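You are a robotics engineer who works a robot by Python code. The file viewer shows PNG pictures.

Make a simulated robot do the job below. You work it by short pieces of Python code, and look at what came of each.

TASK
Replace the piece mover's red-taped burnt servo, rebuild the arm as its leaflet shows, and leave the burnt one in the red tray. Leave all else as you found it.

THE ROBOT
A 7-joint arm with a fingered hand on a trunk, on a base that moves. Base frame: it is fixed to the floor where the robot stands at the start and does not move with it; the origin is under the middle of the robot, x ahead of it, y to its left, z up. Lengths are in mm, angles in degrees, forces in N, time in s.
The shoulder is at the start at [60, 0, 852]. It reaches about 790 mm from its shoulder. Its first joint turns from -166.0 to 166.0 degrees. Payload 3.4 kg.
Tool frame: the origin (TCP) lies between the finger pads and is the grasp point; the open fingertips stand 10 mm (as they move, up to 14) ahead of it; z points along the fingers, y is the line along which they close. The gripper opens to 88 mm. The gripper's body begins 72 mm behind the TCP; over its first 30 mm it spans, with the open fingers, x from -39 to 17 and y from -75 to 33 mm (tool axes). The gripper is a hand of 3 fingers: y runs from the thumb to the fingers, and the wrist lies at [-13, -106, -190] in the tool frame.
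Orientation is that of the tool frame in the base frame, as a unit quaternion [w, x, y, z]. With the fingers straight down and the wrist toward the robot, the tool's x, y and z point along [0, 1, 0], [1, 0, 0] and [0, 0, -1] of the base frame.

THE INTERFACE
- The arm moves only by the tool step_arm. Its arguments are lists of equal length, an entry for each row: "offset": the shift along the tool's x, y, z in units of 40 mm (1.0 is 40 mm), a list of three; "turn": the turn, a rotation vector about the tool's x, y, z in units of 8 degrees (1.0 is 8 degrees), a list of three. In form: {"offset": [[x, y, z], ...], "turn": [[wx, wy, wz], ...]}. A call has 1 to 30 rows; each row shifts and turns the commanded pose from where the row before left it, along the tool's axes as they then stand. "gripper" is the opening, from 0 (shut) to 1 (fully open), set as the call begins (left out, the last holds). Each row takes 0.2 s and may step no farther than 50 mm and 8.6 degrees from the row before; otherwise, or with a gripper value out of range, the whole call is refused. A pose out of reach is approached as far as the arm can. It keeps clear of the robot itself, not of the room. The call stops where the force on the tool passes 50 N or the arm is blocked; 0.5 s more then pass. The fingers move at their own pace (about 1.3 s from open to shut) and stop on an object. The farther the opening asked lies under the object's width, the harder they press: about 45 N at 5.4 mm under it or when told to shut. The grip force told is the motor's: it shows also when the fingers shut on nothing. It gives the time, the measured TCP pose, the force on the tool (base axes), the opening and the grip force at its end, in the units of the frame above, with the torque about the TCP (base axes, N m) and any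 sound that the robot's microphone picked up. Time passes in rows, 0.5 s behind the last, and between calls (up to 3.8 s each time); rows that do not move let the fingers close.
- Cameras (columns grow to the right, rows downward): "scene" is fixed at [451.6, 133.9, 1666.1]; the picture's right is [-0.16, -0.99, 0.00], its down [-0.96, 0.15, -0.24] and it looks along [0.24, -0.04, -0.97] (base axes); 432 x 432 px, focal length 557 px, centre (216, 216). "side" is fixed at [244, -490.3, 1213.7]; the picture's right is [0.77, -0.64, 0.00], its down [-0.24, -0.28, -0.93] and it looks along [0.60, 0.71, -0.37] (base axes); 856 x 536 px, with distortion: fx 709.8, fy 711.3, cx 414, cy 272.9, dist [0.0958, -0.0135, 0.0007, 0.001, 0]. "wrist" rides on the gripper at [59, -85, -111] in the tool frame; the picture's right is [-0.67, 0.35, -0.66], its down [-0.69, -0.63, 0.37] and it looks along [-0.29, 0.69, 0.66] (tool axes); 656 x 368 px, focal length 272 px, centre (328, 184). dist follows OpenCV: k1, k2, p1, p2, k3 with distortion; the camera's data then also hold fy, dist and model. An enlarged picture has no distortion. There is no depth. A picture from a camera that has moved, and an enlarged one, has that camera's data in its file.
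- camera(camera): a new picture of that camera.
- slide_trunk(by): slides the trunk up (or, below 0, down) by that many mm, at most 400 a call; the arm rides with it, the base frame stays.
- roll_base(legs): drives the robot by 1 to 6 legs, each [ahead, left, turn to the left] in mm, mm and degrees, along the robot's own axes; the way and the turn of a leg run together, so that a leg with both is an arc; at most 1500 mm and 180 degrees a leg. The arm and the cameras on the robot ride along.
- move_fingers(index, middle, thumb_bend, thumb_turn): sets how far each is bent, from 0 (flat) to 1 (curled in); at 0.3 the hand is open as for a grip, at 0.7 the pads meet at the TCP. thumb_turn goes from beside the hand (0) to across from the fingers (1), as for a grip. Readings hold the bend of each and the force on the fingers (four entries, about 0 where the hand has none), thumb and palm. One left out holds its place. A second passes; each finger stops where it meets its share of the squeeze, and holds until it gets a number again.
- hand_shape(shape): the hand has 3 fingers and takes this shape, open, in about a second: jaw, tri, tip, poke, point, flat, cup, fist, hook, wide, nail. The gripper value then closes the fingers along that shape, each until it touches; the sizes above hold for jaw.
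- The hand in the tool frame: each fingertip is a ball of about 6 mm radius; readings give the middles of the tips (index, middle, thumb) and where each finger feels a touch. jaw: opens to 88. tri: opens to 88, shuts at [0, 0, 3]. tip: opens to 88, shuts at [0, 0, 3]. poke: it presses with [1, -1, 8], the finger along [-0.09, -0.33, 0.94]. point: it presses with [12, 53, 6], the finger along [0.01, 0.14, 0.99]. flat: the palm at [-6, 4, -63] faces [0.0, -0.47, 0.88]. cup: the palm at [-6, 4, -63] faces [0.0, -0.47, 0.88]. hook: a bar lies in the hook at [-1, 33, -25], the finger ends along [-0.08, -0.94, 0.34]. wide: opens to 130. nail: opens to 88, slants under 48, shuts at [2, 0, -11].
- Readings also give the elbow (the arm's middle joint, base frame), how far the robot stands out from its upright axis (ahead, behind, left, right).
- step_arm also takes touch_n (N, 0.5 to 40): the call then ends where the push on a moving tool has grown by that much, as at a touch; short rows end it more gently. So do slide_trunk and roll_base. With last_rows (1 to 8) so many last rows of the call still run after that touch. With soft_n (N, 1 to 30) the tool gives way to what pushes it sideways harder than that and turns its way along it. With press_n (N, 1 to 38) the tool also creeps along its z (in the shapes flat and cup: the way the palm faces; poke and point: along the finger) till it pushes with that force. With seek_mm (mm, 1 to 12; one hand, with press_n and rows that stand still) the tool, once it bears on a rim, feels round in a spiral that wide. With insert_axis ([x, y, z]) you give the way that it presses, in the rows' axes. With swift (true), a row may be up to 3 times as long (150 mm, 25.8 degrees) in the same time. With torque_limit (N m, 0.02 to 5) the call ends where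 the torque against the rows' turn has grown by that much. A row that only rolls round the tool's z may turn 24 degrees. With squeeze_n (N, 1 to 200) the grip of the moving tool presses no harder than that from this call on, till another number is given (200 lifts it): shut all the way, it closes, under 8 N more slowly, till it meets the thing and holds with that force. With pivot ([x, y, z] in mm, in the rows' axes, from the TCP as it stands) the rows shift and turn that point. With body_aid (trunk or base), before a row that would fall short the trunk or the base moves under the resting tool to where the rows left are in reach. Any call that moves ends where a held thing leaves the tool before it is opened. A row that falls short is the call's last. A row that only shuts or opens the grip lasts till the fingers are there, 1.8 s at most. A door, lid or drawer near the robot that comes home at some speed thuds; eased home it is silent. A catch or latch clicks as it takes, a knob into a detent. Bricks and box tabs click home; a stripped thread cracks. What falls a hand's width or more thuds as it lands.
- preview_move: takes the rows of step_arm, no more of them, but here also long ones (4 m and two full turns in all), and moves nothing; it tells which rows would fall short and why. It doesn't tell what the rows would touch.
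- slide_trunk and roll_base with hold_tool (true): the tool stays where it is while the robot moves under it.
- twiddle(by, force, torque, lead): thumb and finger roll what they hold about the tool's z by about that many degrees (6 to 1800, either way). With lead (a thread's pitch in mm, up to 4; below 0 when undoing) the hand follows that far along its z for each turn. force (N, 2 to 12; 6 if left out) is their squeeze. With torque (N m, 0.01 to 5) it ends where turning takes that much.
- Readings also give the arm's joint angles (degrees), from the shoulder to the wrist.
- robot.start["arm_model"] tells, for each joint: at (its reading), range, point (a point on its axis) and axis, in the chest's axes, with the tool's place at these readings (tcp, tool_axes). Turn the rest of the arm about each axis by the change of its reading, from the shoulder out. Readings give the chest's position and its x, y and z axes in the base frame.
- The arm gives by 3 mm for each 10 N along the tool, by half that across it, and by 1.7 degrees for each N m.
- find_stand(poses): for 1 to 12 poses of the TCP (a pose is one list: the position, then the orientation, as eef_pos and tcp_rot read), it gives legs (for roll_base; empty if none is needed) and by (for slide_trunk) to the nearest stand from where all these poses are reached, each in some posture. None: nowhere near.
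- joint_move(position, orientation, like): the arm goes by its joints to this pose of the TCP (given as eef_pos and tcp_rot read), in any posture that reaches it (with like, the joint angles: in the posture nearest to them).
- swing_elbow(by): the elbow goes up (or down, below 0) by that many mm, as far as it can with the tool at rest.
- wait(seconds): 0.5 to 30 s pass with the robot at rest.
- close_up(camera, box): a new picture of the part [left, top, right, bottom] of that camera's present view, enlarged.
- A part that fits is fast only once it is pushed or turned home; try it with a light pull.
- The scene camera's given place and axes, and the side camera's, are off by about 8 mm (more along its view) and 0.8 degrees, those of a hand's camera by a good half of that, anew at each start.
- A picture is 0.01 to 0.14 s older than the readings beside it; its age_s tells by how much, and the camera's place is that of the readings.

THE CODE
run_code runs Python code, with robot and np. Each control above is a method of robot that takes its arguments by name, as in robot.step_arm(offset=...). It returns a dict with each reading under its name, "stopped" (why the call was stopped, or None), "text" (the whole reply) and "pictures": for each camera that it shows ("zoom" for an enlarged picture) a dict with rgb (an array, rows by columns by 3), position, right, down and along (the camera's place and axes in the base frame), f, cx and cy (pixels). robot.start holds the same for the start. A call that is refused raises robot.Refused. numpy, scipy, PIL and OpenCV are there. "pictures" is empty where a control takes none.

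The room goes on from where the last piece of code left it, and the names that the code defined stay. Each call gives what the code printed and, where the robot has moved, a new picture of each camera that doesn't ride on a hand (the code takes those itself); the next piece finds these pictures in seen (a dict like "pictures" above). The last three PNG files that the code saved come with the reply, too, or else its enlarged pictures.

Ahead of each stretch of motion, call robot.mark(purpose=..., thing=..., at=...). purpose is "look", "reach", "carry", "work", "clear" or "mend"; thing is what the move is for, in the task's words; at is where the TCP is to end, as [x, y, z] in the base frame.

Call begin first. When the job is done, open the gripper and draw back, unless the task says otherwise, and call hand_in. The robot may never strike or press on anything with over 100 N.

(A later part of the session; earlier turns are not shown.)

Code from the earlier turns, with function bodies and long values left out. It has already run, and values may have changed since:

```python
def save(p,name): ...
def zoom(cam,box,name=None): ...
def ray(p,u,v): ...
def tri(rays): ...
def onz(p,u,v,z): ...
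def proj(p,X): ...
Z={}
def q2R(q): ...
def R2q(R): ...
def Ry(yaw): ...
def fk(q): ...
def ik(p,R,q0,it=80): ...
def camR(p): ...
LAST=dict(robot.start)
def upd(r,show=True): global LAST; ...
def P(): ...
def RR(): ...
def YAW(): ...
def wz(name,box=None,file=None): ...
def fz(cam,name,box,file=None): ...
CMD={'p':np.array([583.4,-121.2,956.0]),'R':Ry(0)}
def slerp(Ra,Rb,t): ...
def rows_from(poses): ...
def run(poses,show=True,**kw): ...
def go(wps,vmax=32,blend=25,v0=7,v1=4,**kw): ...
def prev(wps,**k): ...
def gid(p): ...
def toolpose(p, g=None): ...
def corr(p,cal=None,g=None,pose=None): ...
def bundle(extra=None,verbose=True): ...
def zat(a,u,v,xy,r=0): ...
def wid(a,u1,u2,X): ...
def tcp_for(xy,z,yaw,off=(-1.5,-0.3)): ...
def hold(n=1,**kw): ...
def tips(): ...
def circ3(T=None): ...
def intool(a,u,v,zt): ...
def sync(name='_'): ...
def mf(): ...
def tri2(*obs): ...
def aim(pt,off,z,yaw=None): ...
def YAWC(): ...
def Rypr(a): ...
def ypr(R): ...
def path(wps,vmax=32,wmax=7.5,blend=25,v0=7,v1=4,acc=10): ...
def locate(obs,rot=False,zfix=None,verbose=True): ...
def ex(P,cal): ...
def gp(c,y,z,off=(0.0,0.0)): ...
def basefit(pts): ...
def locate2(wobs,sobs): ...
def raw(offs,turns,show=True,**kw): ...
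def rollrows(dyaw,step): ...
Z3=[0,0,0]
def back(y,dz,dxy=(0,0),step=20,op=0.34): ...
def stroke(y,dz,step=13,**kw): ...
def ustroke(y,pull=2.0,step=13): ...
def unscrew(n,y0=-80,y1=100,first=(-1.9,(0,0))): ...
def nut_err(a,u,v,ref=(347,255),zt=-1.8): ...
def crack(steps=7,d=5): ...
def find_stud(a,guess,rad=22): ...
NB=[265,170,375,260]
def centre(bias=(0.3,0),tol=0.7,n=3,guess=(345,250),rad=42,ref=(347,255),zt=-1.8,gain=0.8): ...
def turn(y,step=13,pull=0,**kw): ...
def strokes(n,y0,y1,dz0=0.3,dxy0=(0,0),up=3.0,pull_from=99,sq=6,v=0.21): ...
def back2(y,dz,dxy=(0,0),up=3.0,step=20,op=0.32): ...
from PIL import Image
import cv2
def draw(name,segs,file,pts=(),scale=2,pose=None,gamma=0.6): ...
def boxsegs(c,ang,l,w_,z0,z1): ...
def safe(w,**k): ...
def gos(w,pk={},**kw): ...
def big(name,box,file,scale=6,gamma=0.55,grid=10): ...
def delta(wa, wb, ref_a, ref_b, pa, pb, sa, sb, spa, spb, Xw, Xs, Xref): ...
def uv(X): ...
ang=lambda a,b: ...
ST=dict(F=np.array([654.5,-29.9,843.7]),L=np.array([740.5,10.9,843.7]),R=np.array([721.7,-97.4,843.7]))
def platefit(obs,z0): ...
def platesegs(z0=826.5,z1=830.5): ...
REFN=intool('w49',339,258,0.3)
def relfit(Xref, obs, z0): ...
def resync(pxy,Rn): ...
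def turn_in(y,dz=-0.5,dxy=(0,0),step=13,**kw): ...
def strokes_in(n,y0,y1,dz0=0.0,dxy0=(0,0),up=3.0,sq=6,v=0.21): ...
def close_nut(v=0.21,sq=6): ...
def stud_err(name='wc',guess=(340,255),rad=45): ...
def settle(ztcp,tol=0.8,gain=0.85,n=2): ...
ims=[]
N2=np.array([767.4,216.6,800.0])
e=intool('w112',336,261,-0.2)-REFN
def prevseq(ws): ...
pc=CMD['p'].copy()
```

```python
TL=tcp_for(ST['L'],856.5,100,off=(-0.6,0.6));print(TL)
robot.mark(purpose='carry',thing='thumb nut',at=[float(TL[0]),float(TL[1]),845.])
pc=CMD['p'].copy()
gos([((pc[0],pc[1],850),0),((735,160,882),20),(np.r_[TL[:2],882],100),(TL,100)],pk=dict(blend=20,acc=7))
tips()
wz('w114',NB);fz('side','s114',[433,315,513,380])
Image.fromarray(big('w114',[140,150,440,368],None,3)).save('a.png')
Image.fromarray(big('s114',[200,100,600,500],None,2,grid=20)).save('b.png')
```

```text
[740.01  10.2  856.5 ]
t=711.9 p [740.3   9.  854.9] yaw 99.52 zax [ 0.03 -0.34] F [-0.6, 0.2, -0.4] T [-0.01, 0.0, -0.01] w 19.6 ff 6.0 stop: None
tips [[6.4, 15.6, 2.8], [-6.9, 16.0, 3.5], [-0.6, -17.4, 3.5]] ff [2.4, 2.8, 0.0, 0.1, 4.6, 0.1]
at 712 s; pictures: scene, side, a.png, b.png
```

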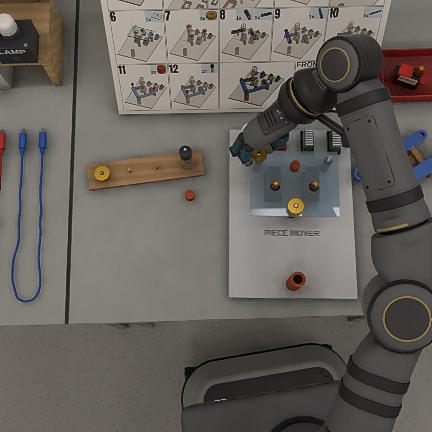

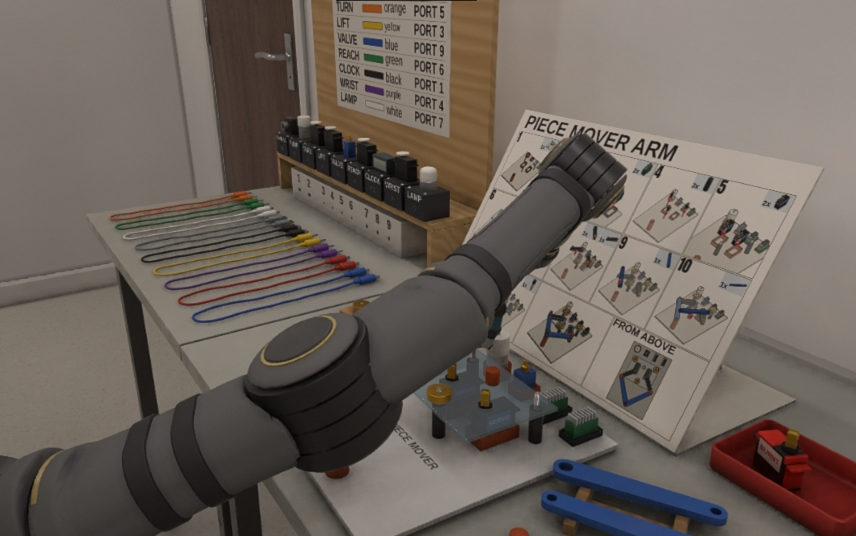

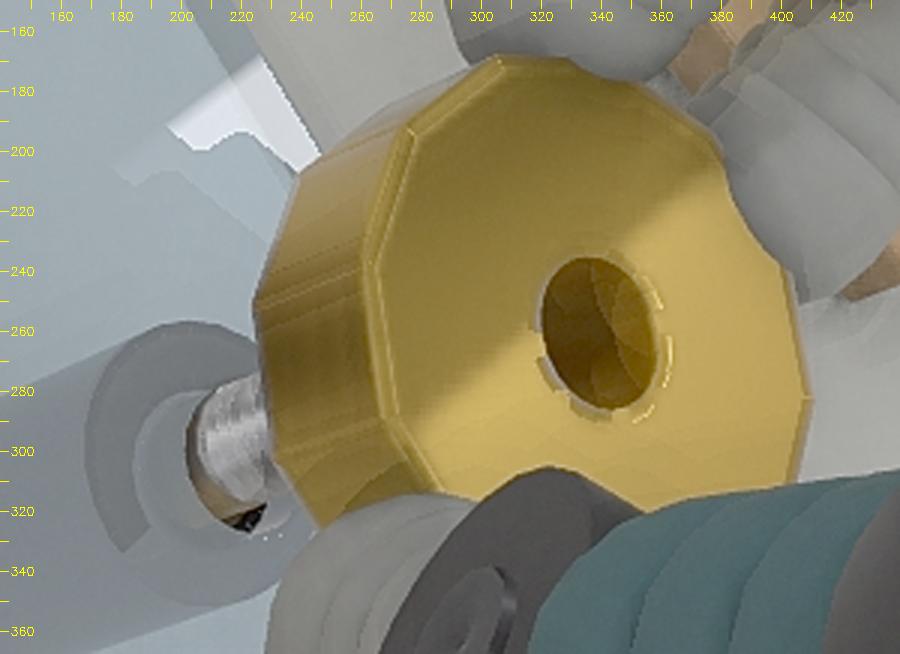

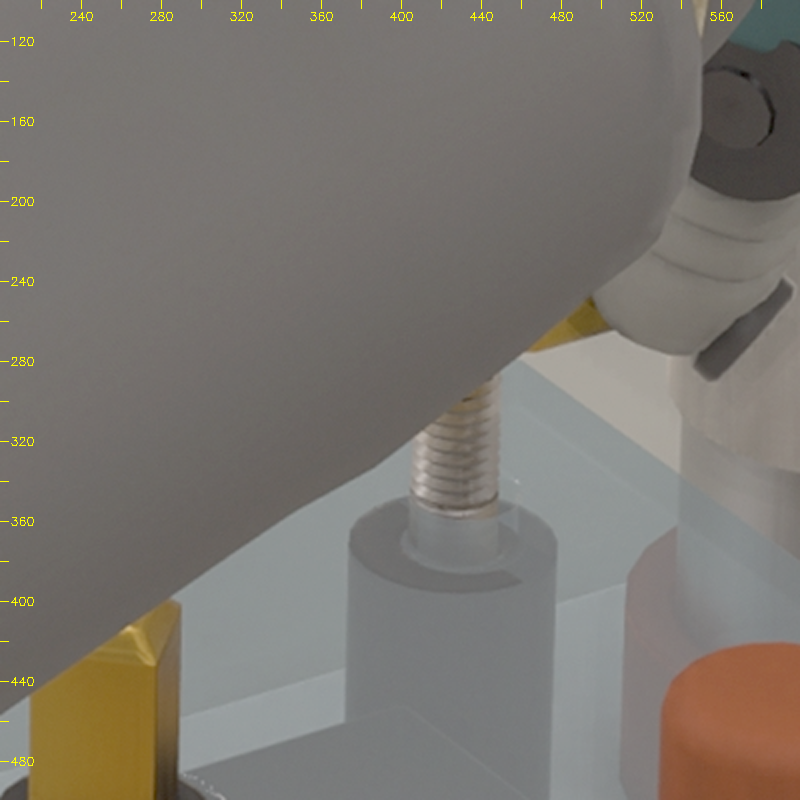

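```python
print(LAST['elbow'],LAST['joint angles'],toolpose(Z['w114'])[0])
fz('scene','c114',[223,124,295,196])
Image.fromarray(big('c114',[110,90,330,330],None,4,grid=10)).save('a.png')
for z in (854,855,856):
    c=corr(Z['w114']);print(z,onz(c,339,261,z)-onz(c,205,304,826.5))
```

```text
[477.3, -112.8, 952.1] [38.6, 68.0, 91.9, 46.6, -37.0, 102.3, -79.4] [740.92   9.9  855.06]
854 [ 2.05  1.67 27.5 ]
855 [ 1.65  0.82 28.5 ]
856 [ 1.25 -0.04 29.5 ]
at 712 s; pictures: a.png
```

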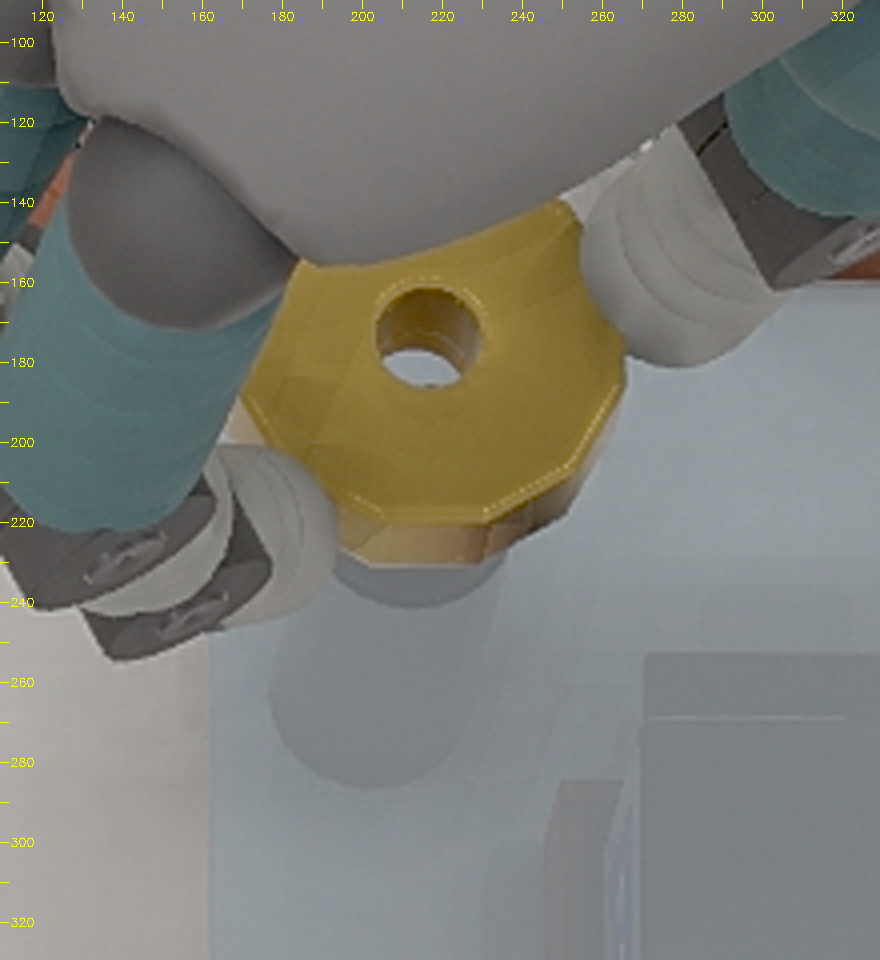

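```python
XL=onz(corr(Z['c94']),61.5,91.5,843.7);refpx=proj(corr(Z['c114']),XL);print(XL,refpx,proj(corr(Z['c114']),np.r_[XL[:2],826.5]))
x=relfit(np.r_[ST['L'][:2],826.5],[('c114',(216.5,173.5),refpx,ST['L']),('w114',(339,261),(205,304))],855)
pc=CMD['p'].copy();Rn=CMD['R'].copy();sh=np.r_[-x[:2],0]
r=run([(pc+sh+[0,0,-0.5],Rn)]+[(pc+sh+[0,0,-0.5-1.75*i],Rn) for i in range(1,9)],touch_n=2)
tips()
wz('w115',NB,'a.png')
fz('scene','c115',[223,124,295,196],'b.png')
```

```text
[741.34  10.92 843.7 ] [217.44 193.11] [212.35 215.74]
dx dy z [  1.48   0.88 854.92] res [-0.01 -0.12 -0.09 -0.08]
t=713.9 p [738.9  10.3 845.3] yaw 99.52 zax [ 0.03 -0.34] F [0.7, -1.0, -0.9] T [0.04, 0.05, -0.01] w 19.4 ff 5.6 stop: stopped in row 8: the force on the tool changed by as much as was asked; the commanded pose now lies on the row's line, as far along as the tool got
STOPPED stopped in row 8: the force on the tool changed by as much as was asked; the commanded pose now lies on the row's line, as far along as the tool got
tips [[7.7, 14.7, 3.4], [-6.9, 16.0, 3.5], [-1.2, -16.6, 2.6]] ff [2.4, 2.8, 0.0, 0.1, 4.4, 0.1]
at 714 s; pictures: scene, side, a.png, b.png
```

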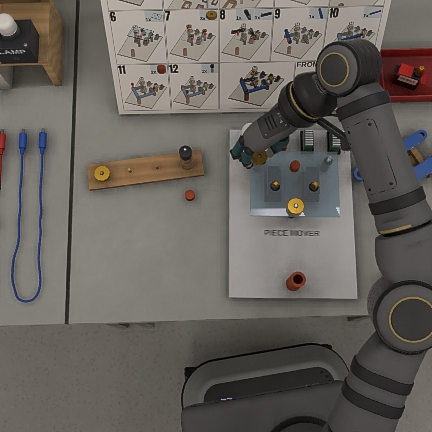

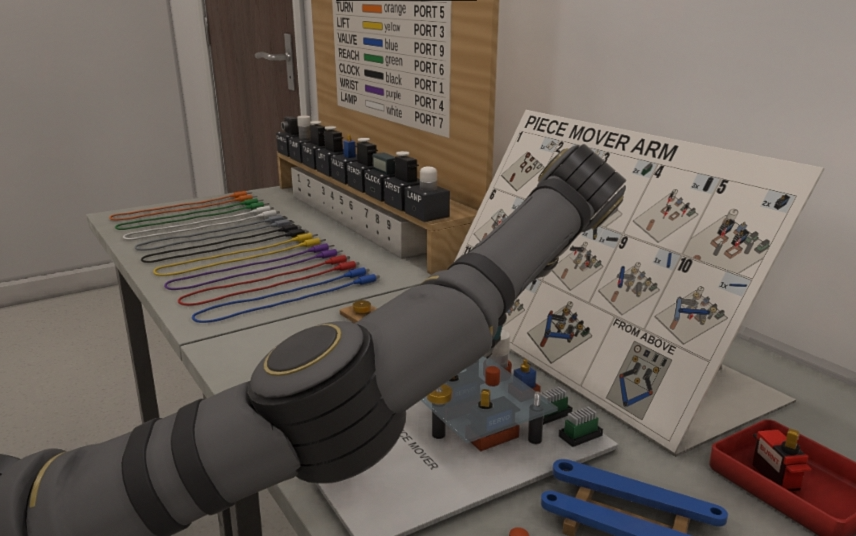

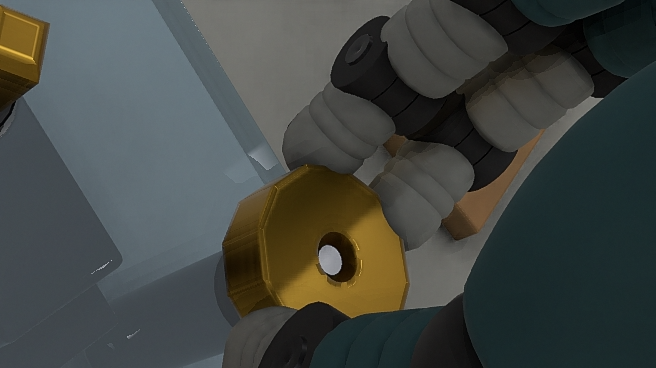

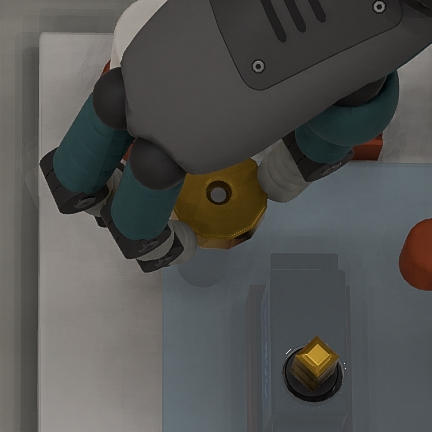

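```python
print(resync(pc+sh,Rn))
robot.mark(purpose='work',thing='thumb nut',at=[float(CMD['p'][0]),float(CMD['p'][1]),841.5])
prev([(CMD['p'],-110)])
turn_in(-110,-1.2,(0.1,-0.1))
wz('w116',NB,'a.png');fz('side','s116',[433,315,513,380],'b.png')
print(toolpose(Z['w116'])[0],LAST['elbow'])
```

```text
[738.79   9.88 845.05]
every row is in reach
fingertips at the last pose, as now bent (base frame): [[742.0, -7.0, 843.0], [727.0, -4.0, 844.0], [743.0, 26.0, 845.0]]
t=718.5 p [739.4  10.7 845.6] yaw -109.92 zax [-0.02 -0.11] F [-0.7, 2.1, 0.8] T [0.0, 0.02, 0.07] w 20.9 ff 6.3 stop: None
   end [-0.13 -0.39] 17.4 [1.5, 1.0, 0.1, 0.1, 4.4, 0.1] [-0.16  1.85  0.98]
[739.17  10.52 845.2 ] [469.9, 9.1, 1017.1]
at 719 s; pictures: scene, side, a.png, b.png
```

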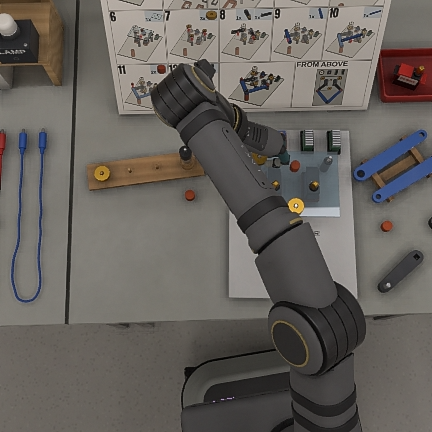

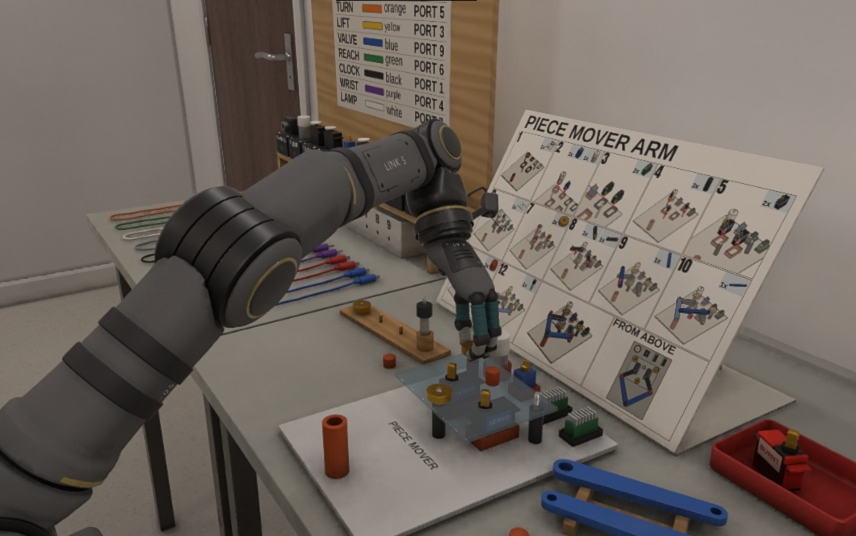

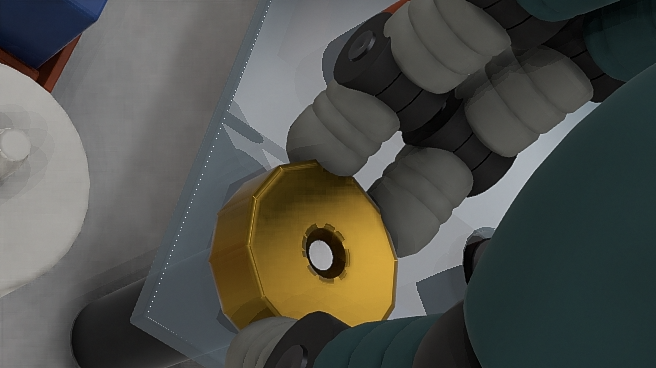

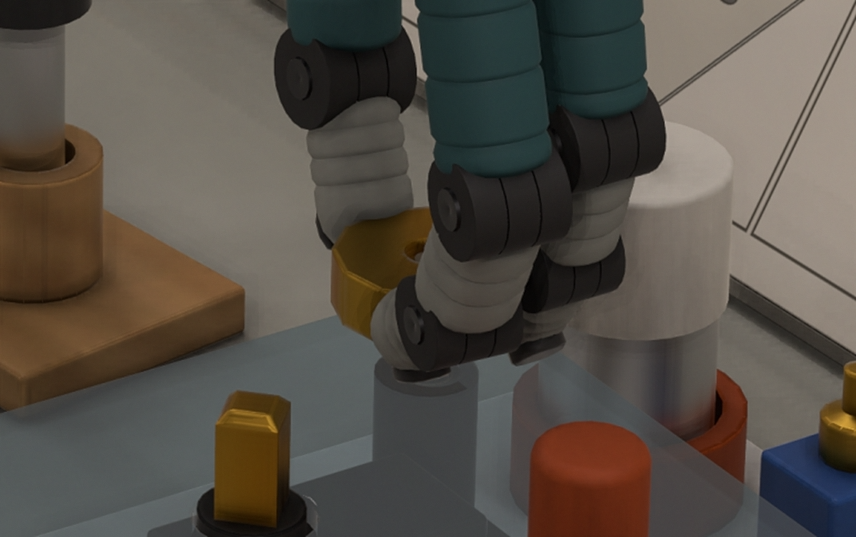

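```python
def down_strokes(n,y0,y1,turned,zoff,dxy,zret=0):
    for i in range(n):
        zt=max(845.3-turned/360-1.6,841.2)
        dz=zt+zoff-CMD['p'][2];up=max(0,zret+zoff-CMD['p'][2])
        if up<0.6: up=0
        back2(y0,dz,dxy,up=up,op=0.32)
        e,uv,tz=stud_err(guess=(340,253),rad=35);d=np.r_[e[:2],tz-zt];print('   stud',uv,'z',round(tz,1),'want',round(zt,1),'err',d)
        if np.linalg.norm(d)>6: return 'lost',turned,zoff
        zoff+=-0.6*d[2];dxy=(CMD['R']@np.r_[d[:2],0])[:2]*0.5
        if np.linalg.norm(d[:2])>1.3 or d[2]>1.2 or d[2]<-1.5:
            raw([d*0.8/40],[Z3],show=False);dxy=dxy*0;zoff+=-0.2*d[2]
        if not close_nut(): return 'bad grip',turned,zoff
        r=turn_in(y1,-min(max(zt-841.2,0),(y0-y1)/360));turned+=y0-y1
        c,rad=circ3()
        if r['stopped'] or np.linalg.norm(mf())>4.5 or rad<15: return 'force',turned,zoff
        dxy=dxy+np.clip(mf()[:2]*0.1,-.3,.3)
    return 'on',turned,zoff
res_=down_strokes(5,100,-110,210,-0.3,(0,0.3),zret=844.0);print(res_)
wz('w117',NB,'a.png');fz('side','s117',[433,315,513,380],'b.png')
```

```text
stud (342, 262) z 843.6 want 843.1 err [-0.81  0.12  0.5 ]
   grip [0.09 0.44] 17.0 [1.0, 2.3, 0.0, 0.0, 4.4, 0.0] [ 0.09 -0.89  0.13] True
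t=728.0 p [739.5  10.4 843.7] yaw -110.15 zax [-0.13 -0.09] F [3.3, 0.1, -1.2] T [-0.02, -0.03, 0.03] w 20.7 ff 5.6 stop: None
   end [-0.71 -0.29] 16.4 [3.2, 1.4, 0.0, 0.0, 5.9, 0.0] [ 2.17  1.64 -0.12]
   stud (336, 257) z 843.9 want 842.5 err [0.18 0.24 1.33]
   grip [-1.74 -0.08] 17.7 [1.0, 1.8, 0.0, 0.0, 3.8, 0.1] [ 0.29 -0.7   0.02] True
t=738.8 p [739.6  11.2 842.3] yaw -110.15 zax [ 0.11 -0.02] F [-0.2, 1.7, 0.9] T [0.01, -0.04, 0.04] w 19.1 ff 4.8 stop: None
   end [-1.07 -0.22] 17.5 [2.0, 1.7, 0.0, 0.1, 5.3, 0.0] [-0.55  1.06  0.37]
   stud (344, 256) z 843.1 want 841.9 err [-0.42  0.67  1.16]
   grip [0.18 0.72] 17.7 [1.1, 1.3, 0.1, 0.1, 5.4, 0.1] [ 0.42 -1.67 -0.04] True
t=748.4 p [740.2  10.6 842.9] yaw -110.28 zax [ 0.11 -0.02] F [1.3, 2.2, 0.2] T [0.02, -0.01, -0.01] w 20.8 ff 5.6 stop: None
   end [1.03 0.77] 17.0 [2.5, 1.4, 0.0, 0.1, 5.4, 0.0] [ 0.68  2.25 -0.37]
   stud (344, 261) z 841.8 want 841.4 err [-0.01 -1.01  0.39]
   grip [ 1.25 -0.1 ] 17.1 [1.4, 1.3, 0.0, 0.0, 5.4, 0.0] [ 0.44 -1.69  0.11] True
t=758.9 p [738.6  11.5 841.9] yaw -109.70 zax [-0.13 -0.09] F [-0.6, 0.4, -0.1] T [-0.02, -0.04, -0.01] w 20.5 ff 5.8 stop: None
   end [2.16 0.71] 17.0 [2.0, 3.0, 0.0, 0.1, 4.8, 0.0] [-0.88  0.47 -0.17]
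   stud (344, 259) z 842.3 want 841.2 err [-0.16 -0.36  1.07]
   grip [-0.65  0.34] 16.9 [1.3, 1.2, 0.1, 0.0, 5.1, 0.0] [ 0.56 -1.72  0.04] True
t=769.0 p [739.   11.2 841.9] yaw -110.17 zax [ 0.11 -0.02] F [0.9, 1.7, -0.2] T [0.04, -0.02, 0.04] w 20.7 ff 6.0 stop: None
   end [-0.65  0.31] 17.0 [2.9, 1.7, 0.0, 0.0, 5.1, 0.1] [0.69 0.49 1.04]
('on', 1260, np.float64(-3.238336282959517))
at 769 s; pictures: scene, side, a.png, b.png
```

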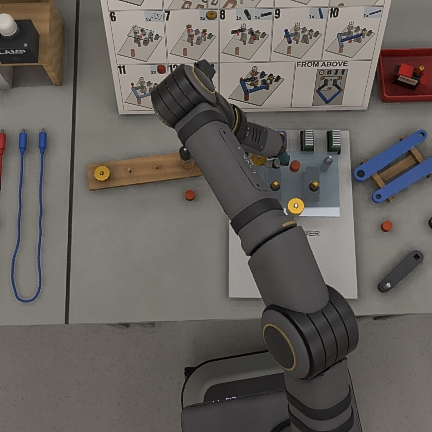

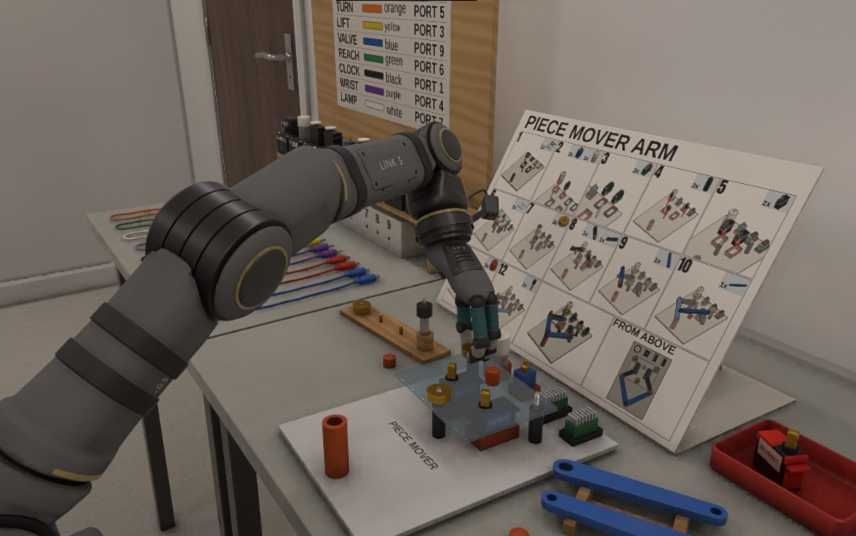

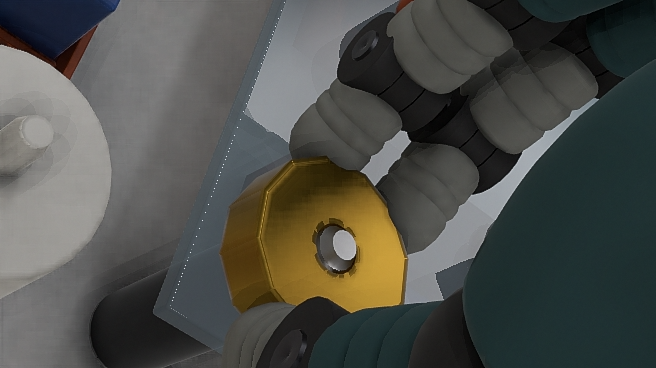

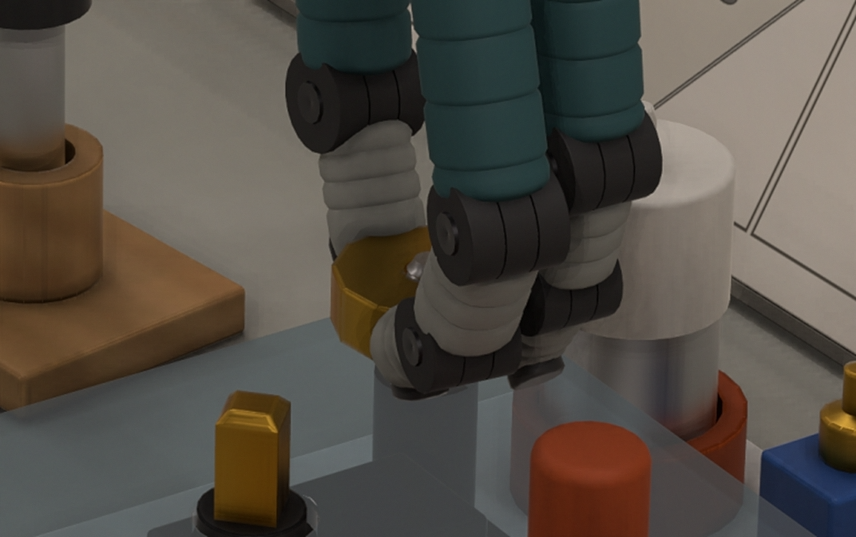

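```python
def final_stroke(y0,y1,zoff,zret=0,dxy=(0,0),lim=0.17,tag='x'):
    dz=841.2+zoff-CMD['p'][2];up=max(0,zret+zoff-CMD['p'][2])
    back2(y0,dz,dxy,up=up if up>0.6 else 0,op=0.32)
    if not settle(841.2,tol=0.9): return 'not settled'
    if not close_nut(0.165,20): return 'bad grip'
    wz(tag+'a',NB,'c.png')
    r=turn_in(y1,0,step=10,torque_limit=lim)
    wz(tag+'b',NB,'a.png');return r['stopped']
print(final_stroke(100,-110,res_[2]-0.3,zret=844.0,tag='w118'))
fz('side','s118',[433,315,513,380],'b.png')
```

```text
stud (350, 255) z 841.8 err [-0.45  0.42  0.59]
   grip [-0.59  0.32] 16.1 [6.7, 7.0, 0.0, 0.1, 13.0, 0.0] [ 0.03 -1.05  0.17] True
t=779.7 p [740.6  11.3 841.3] yaw -110.04 zax [ 0.21 -0.15] F [3.9, -2.0, 0.3] T [-0.03, -0.03, 0.07] w 17.5 ff 19.7 stop: None
   end [0.25 0.88] 16.0 [13.5, 9.8, 0.0, 0.1, 17.7, 0.0] [ 3.   -1.74 -0.2 ]
None
at 780 s; pictures: scene, side, c.png, a.png, b.png
```

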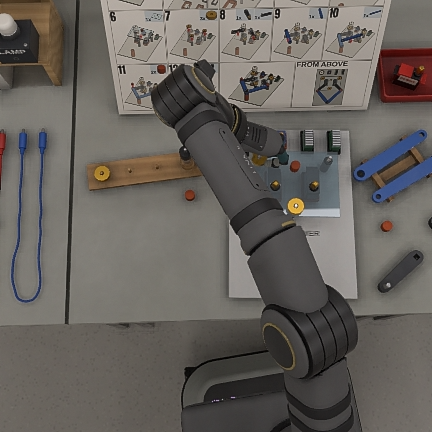

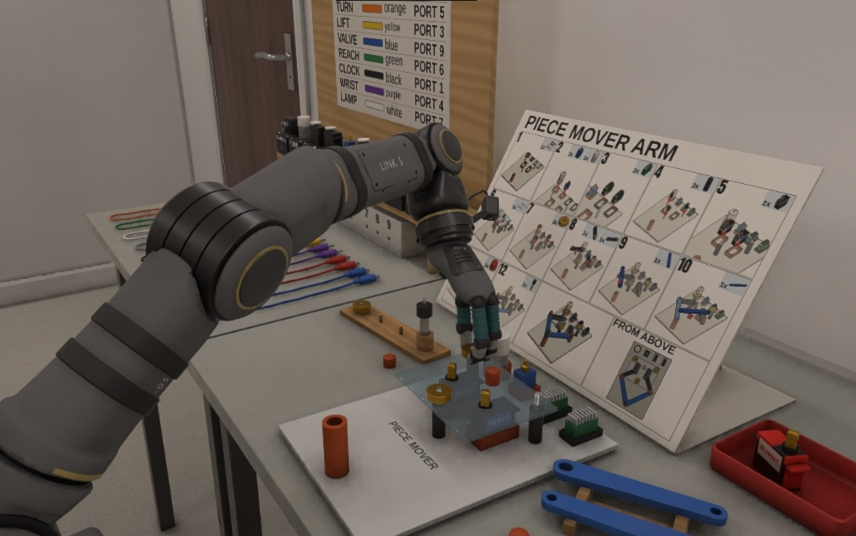

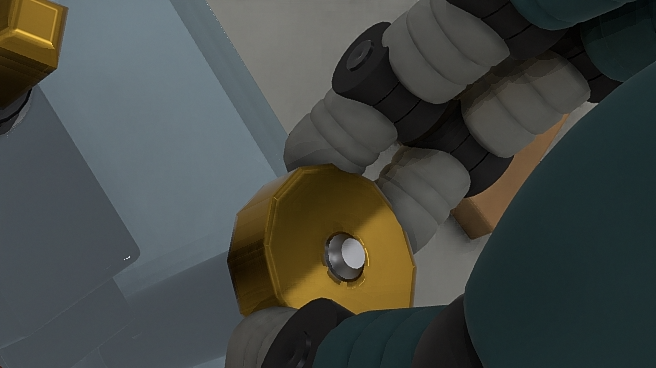

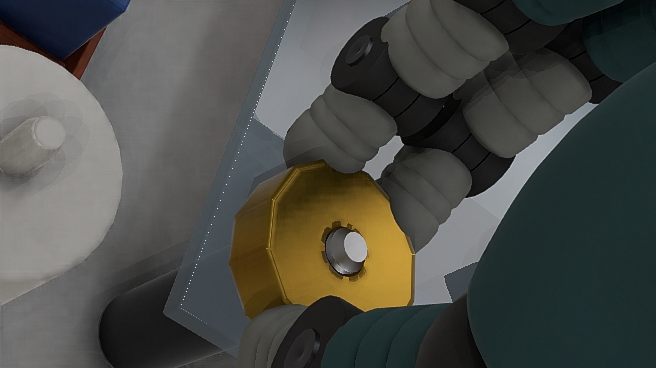

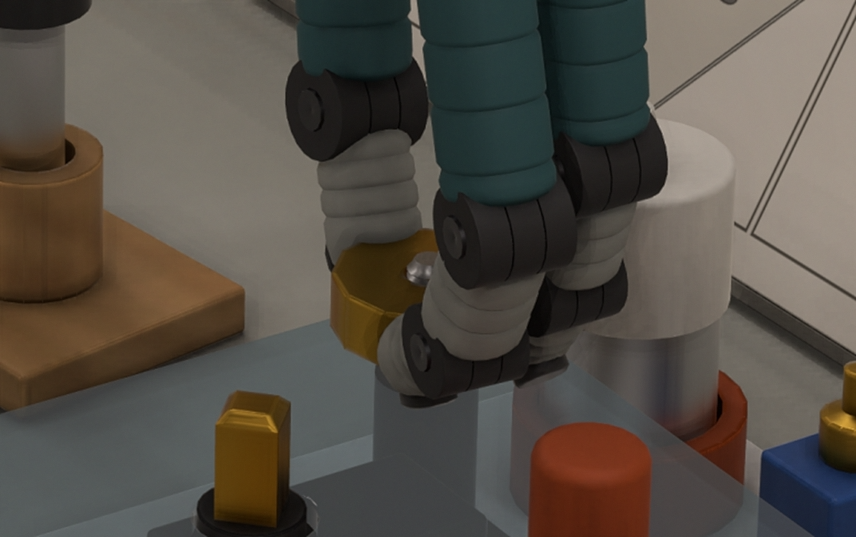

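```python
zo=CMD['p'][2]-841.3
print(final_stroke(12,-110,zo,zret=843.5,dxy=(0.3,-0.2),tag='w119'))
fz('side','s119',[433,315,513,380],'b.png')
```

```text
stud (351, 254) z 841.3 err [-0.28  0.29  0.15]
   grip [-2.53  0.87] 15.9 [8.9, 7.3, 0.1, 0.0, 18.0, 0.0] [-0.74  0.12  0.11] True
t=787.7 p [740.   10.6 840.7] yaw -41.07 zax [ 0.2  -0.16] F [0.7, 1.2, -0.2] T [0.0, -0.05, 0.13] w 16.7 ff 16.3 stop: stopped in row 7: the torque grew by the amount asked; the commanded pose is now the measured one
STOPPED stopped in row 7: the torque grew by the amount asked; the commanded pose is now the measured one
   end [-1.82  0.98] 16.0 [13.7, 7.3, 0.0, 0.0, 16.9, 0.0] [ 0.7  1.2 -0.2]
stopped in row 7: the torque grew by the amount asked; the commanded pose is now the measured one
at 788 s; pictures: scene, side, c.png, a.png, b.png
```

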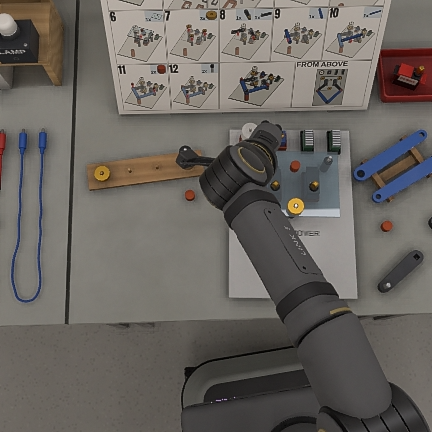

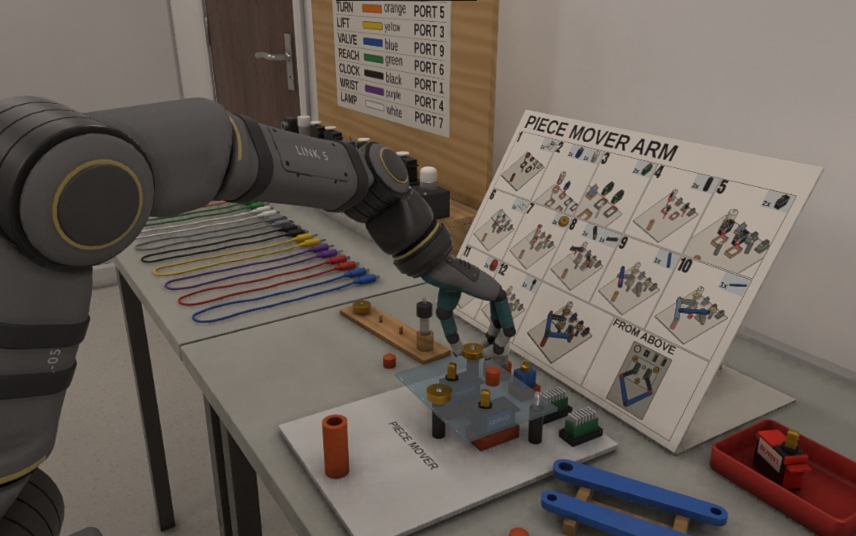

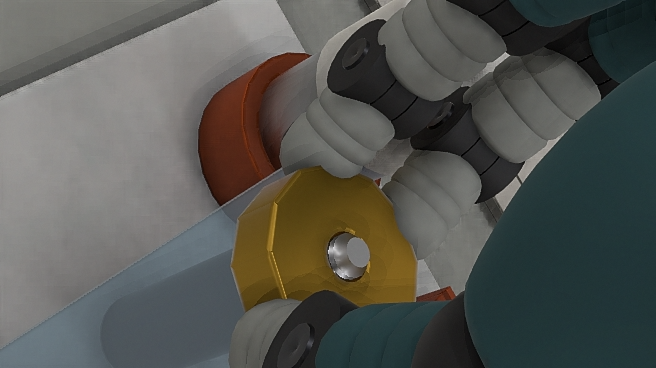

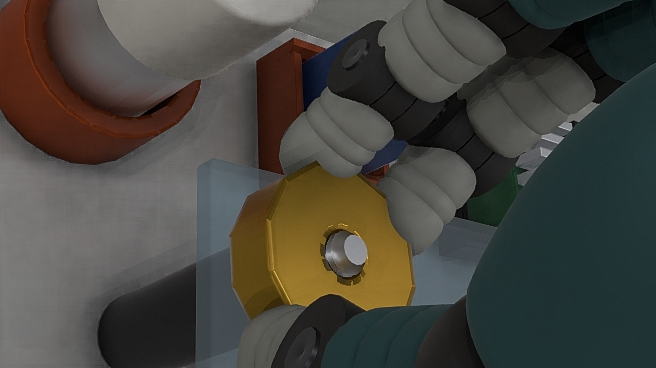

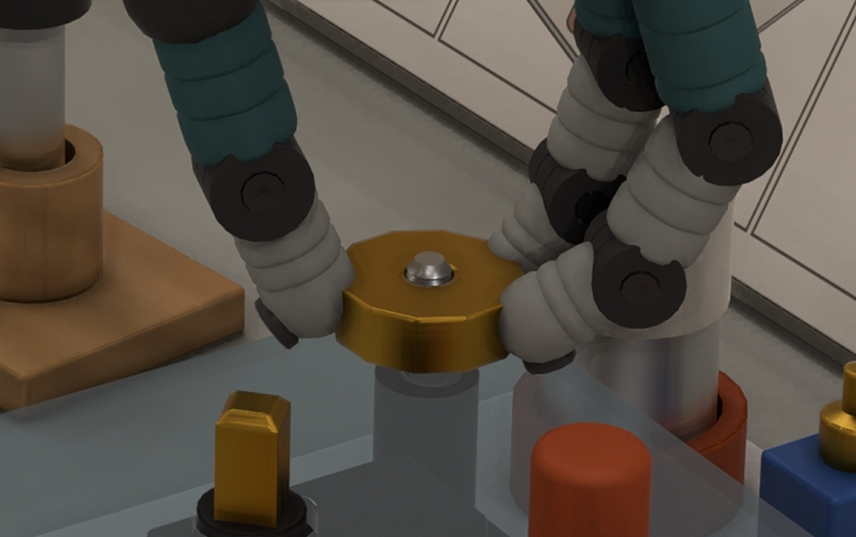

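```python
sync();pc=CMD['p'].copy()
robot.mark(purpose='clear',thing='thumb nut',at=[float(pc[0]),float(pc[1]),878.])
hold(2,gripper=0.32)
N1=np.array([768.0,262.2,800.3])
robot.mark(purpose='reach',thing='thumb nut',at=[float(a) for a in N1])
gos([((pc[0],pc[1],882),YAWC()),((745,150,888),-15),(np.r_[N1[:2],865],0),(N1+[0,0,0.6],0)],pk=dict(blend=22),gripper=0.35)
wz('w120',NB,'a.png')
fz('side','s120',[415,320,575,420],'b.png')
print(toolpose(Z['w120'])[0])
```

```text
t=789.1 p [739.7  10.5 840.5] yaw -41.23 zax [ 0.15 -0.06] F [-0.5, -0.2, -0.5] T [0.01, -0.02, -0.04] w 28.6 ff 0.1 stop: None
t=792.7 p [770.1 263.4 800.1] yaw -0.24 zax [0.   0.16] F [-0.1, 0.1, -0.2] T [0.02, 0.03, 0.01] w 31.3 ff 0.0 stop: None
[770.39 263.17 800.6 ]
at 793 s; pictures: scene, side, a.png, b.png
```

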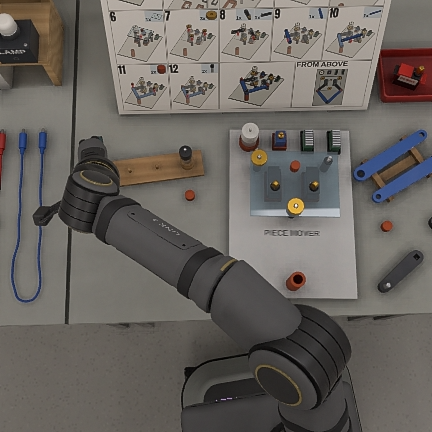

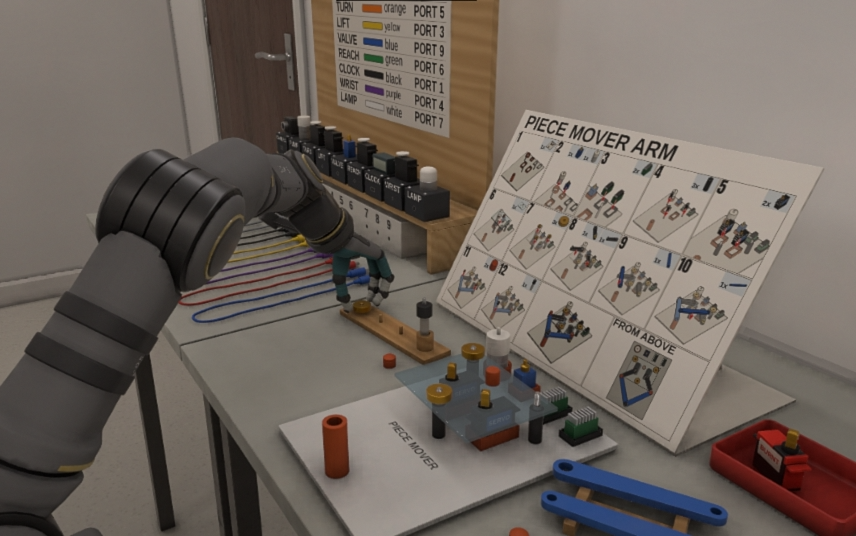

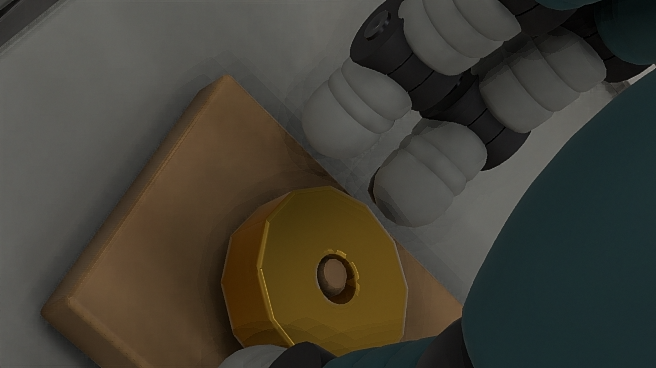

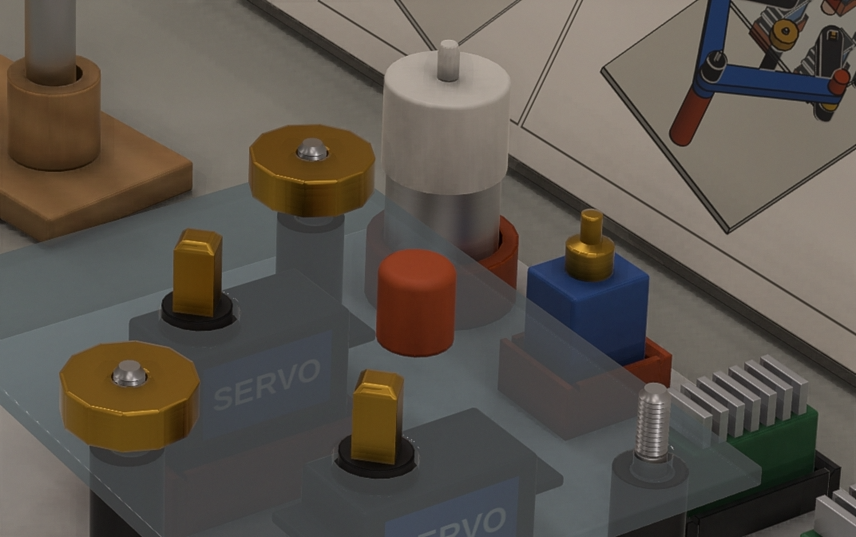

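```python
e=intool('w120',337,277,0.7)-REFN;print(e)
raw([np.r_[e[:2],0.8]*0.5/40]*2,[Z3]*2,show=False)
close_nut(0.21,6)
wz('w121',NB,'a.png')
pc=CMD['p'].copy()
for y0,y1 in ((90,-130),(88,-122),(85,-135)):
    print(y0,y1);s=np.r_[ST['R'][:2],843]
    prevseq([(np.r_[pc[:2],880],0),(np.r_[s[:2],878],y0/2),(np.r_[s[:2],872],y0),(s,y0),(s,y0/2),(s,0),(s,y1/2),(s,y1)])
```

```text
[-1.15 -2.19  0.4 ]
   grip [-0.5   0.19] 17.3 [2.0, 2.5, 0.0, 0.0, 4.5, 0.0] [-0.04  0.03  0.15] True
90 -130
every row is in reach
fingertips at the last pose, as now bent (base frame): [[717.0, -114.0, 840.0], [704.0, -104.0, 840.0], [732.0, -84.0, 841.0]]
88 -122
every row is in reach
fingertips at the last pose, as now bent (base frame): [[720.0, -114.0, 840.0], [705.0, -107.0, 840.0], [730.0, -83.0, 841.0]]
85 -135
every row is in reach
fingertips at the last pose, as now bent (base frame): [[716.0, -114.0, 840.0], [704.0, -103.0, 840.0], [733.0, -85.0, 841.0]]
at 795 s; pictures: scene, side, a.png
```

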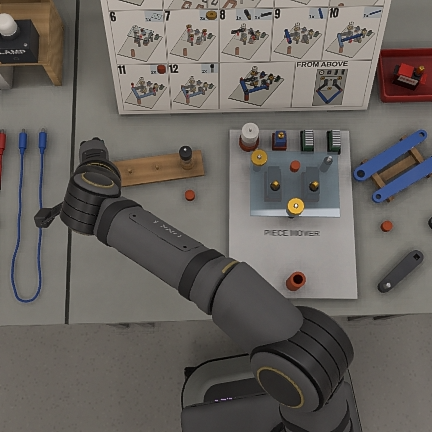

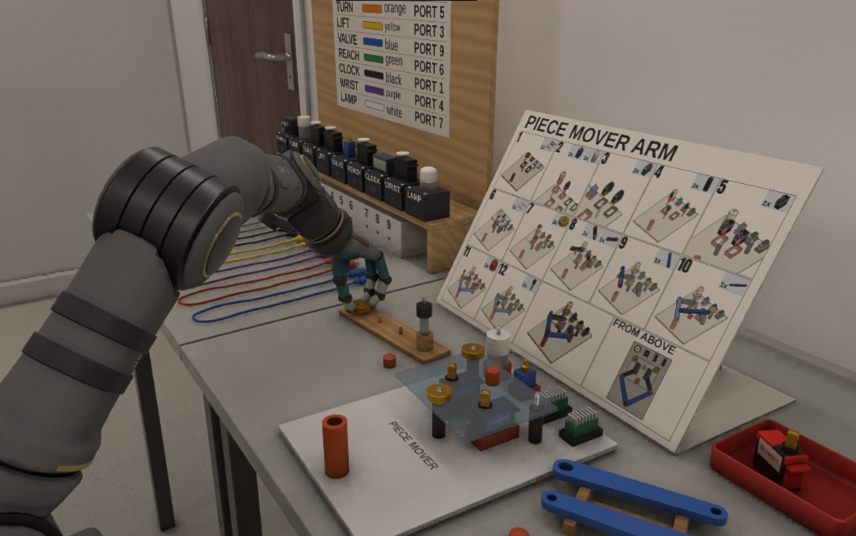

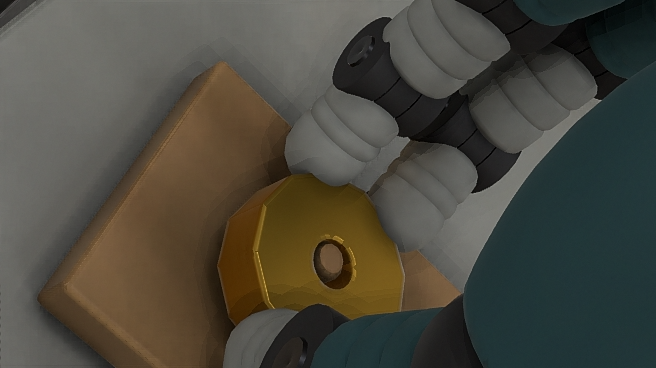

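```python
fz('scene','c121',[292,124,364,196],'c.png')
TR=tcp_for(ST['R'],857,85,off=(-0.9,0.9));print(TR)
robot.mark(purpose='carry',thing='thumb nut',at=[float(TR[0]),float(TR[1]),845.])
gos([((pc[0],pc[1],850),0),((725,170,884),15),(np.r_[TR[:2],880],85),(TR,85)],pk=dict(blend=20,acc=7))
tips();print(LAST['elbow'])
wz('w122',NB);fz('side','s122',[497,355,577,420]);fz('scene','c122',[292,124,364,196])
Image.fromarray(big('w122',[140,150,440,368],None,3)).save('a.png')
Image.fromarray(np.hstack([big('s122',[200,100,600,500],None,2,grid=20),big('c122',[120,120,320,320],None,4)])).save('b.png')
```

```text
[720.72 -98.22 857.  ]
t=799.2 p [719.5 -98.4 856.8] yaw 84.50 zax [0.23 0.1 ] F [0.7, 0.2, -1.5] T [-0.03, 0.0, 0.0] w 20.8 ff 6.0 stop: None
tips [[7.8, 15.4, 3.8], [-7.8, 15.9, 2.6], [0.5, -17.1, 2.0]] ff [2.0, 2.5, 0.1, 0.0, 4.5, 0.1]
[422.2, -163.1, 971.8]
at 799 s; pictures: scene, side, c.png, a.png, b.png
```

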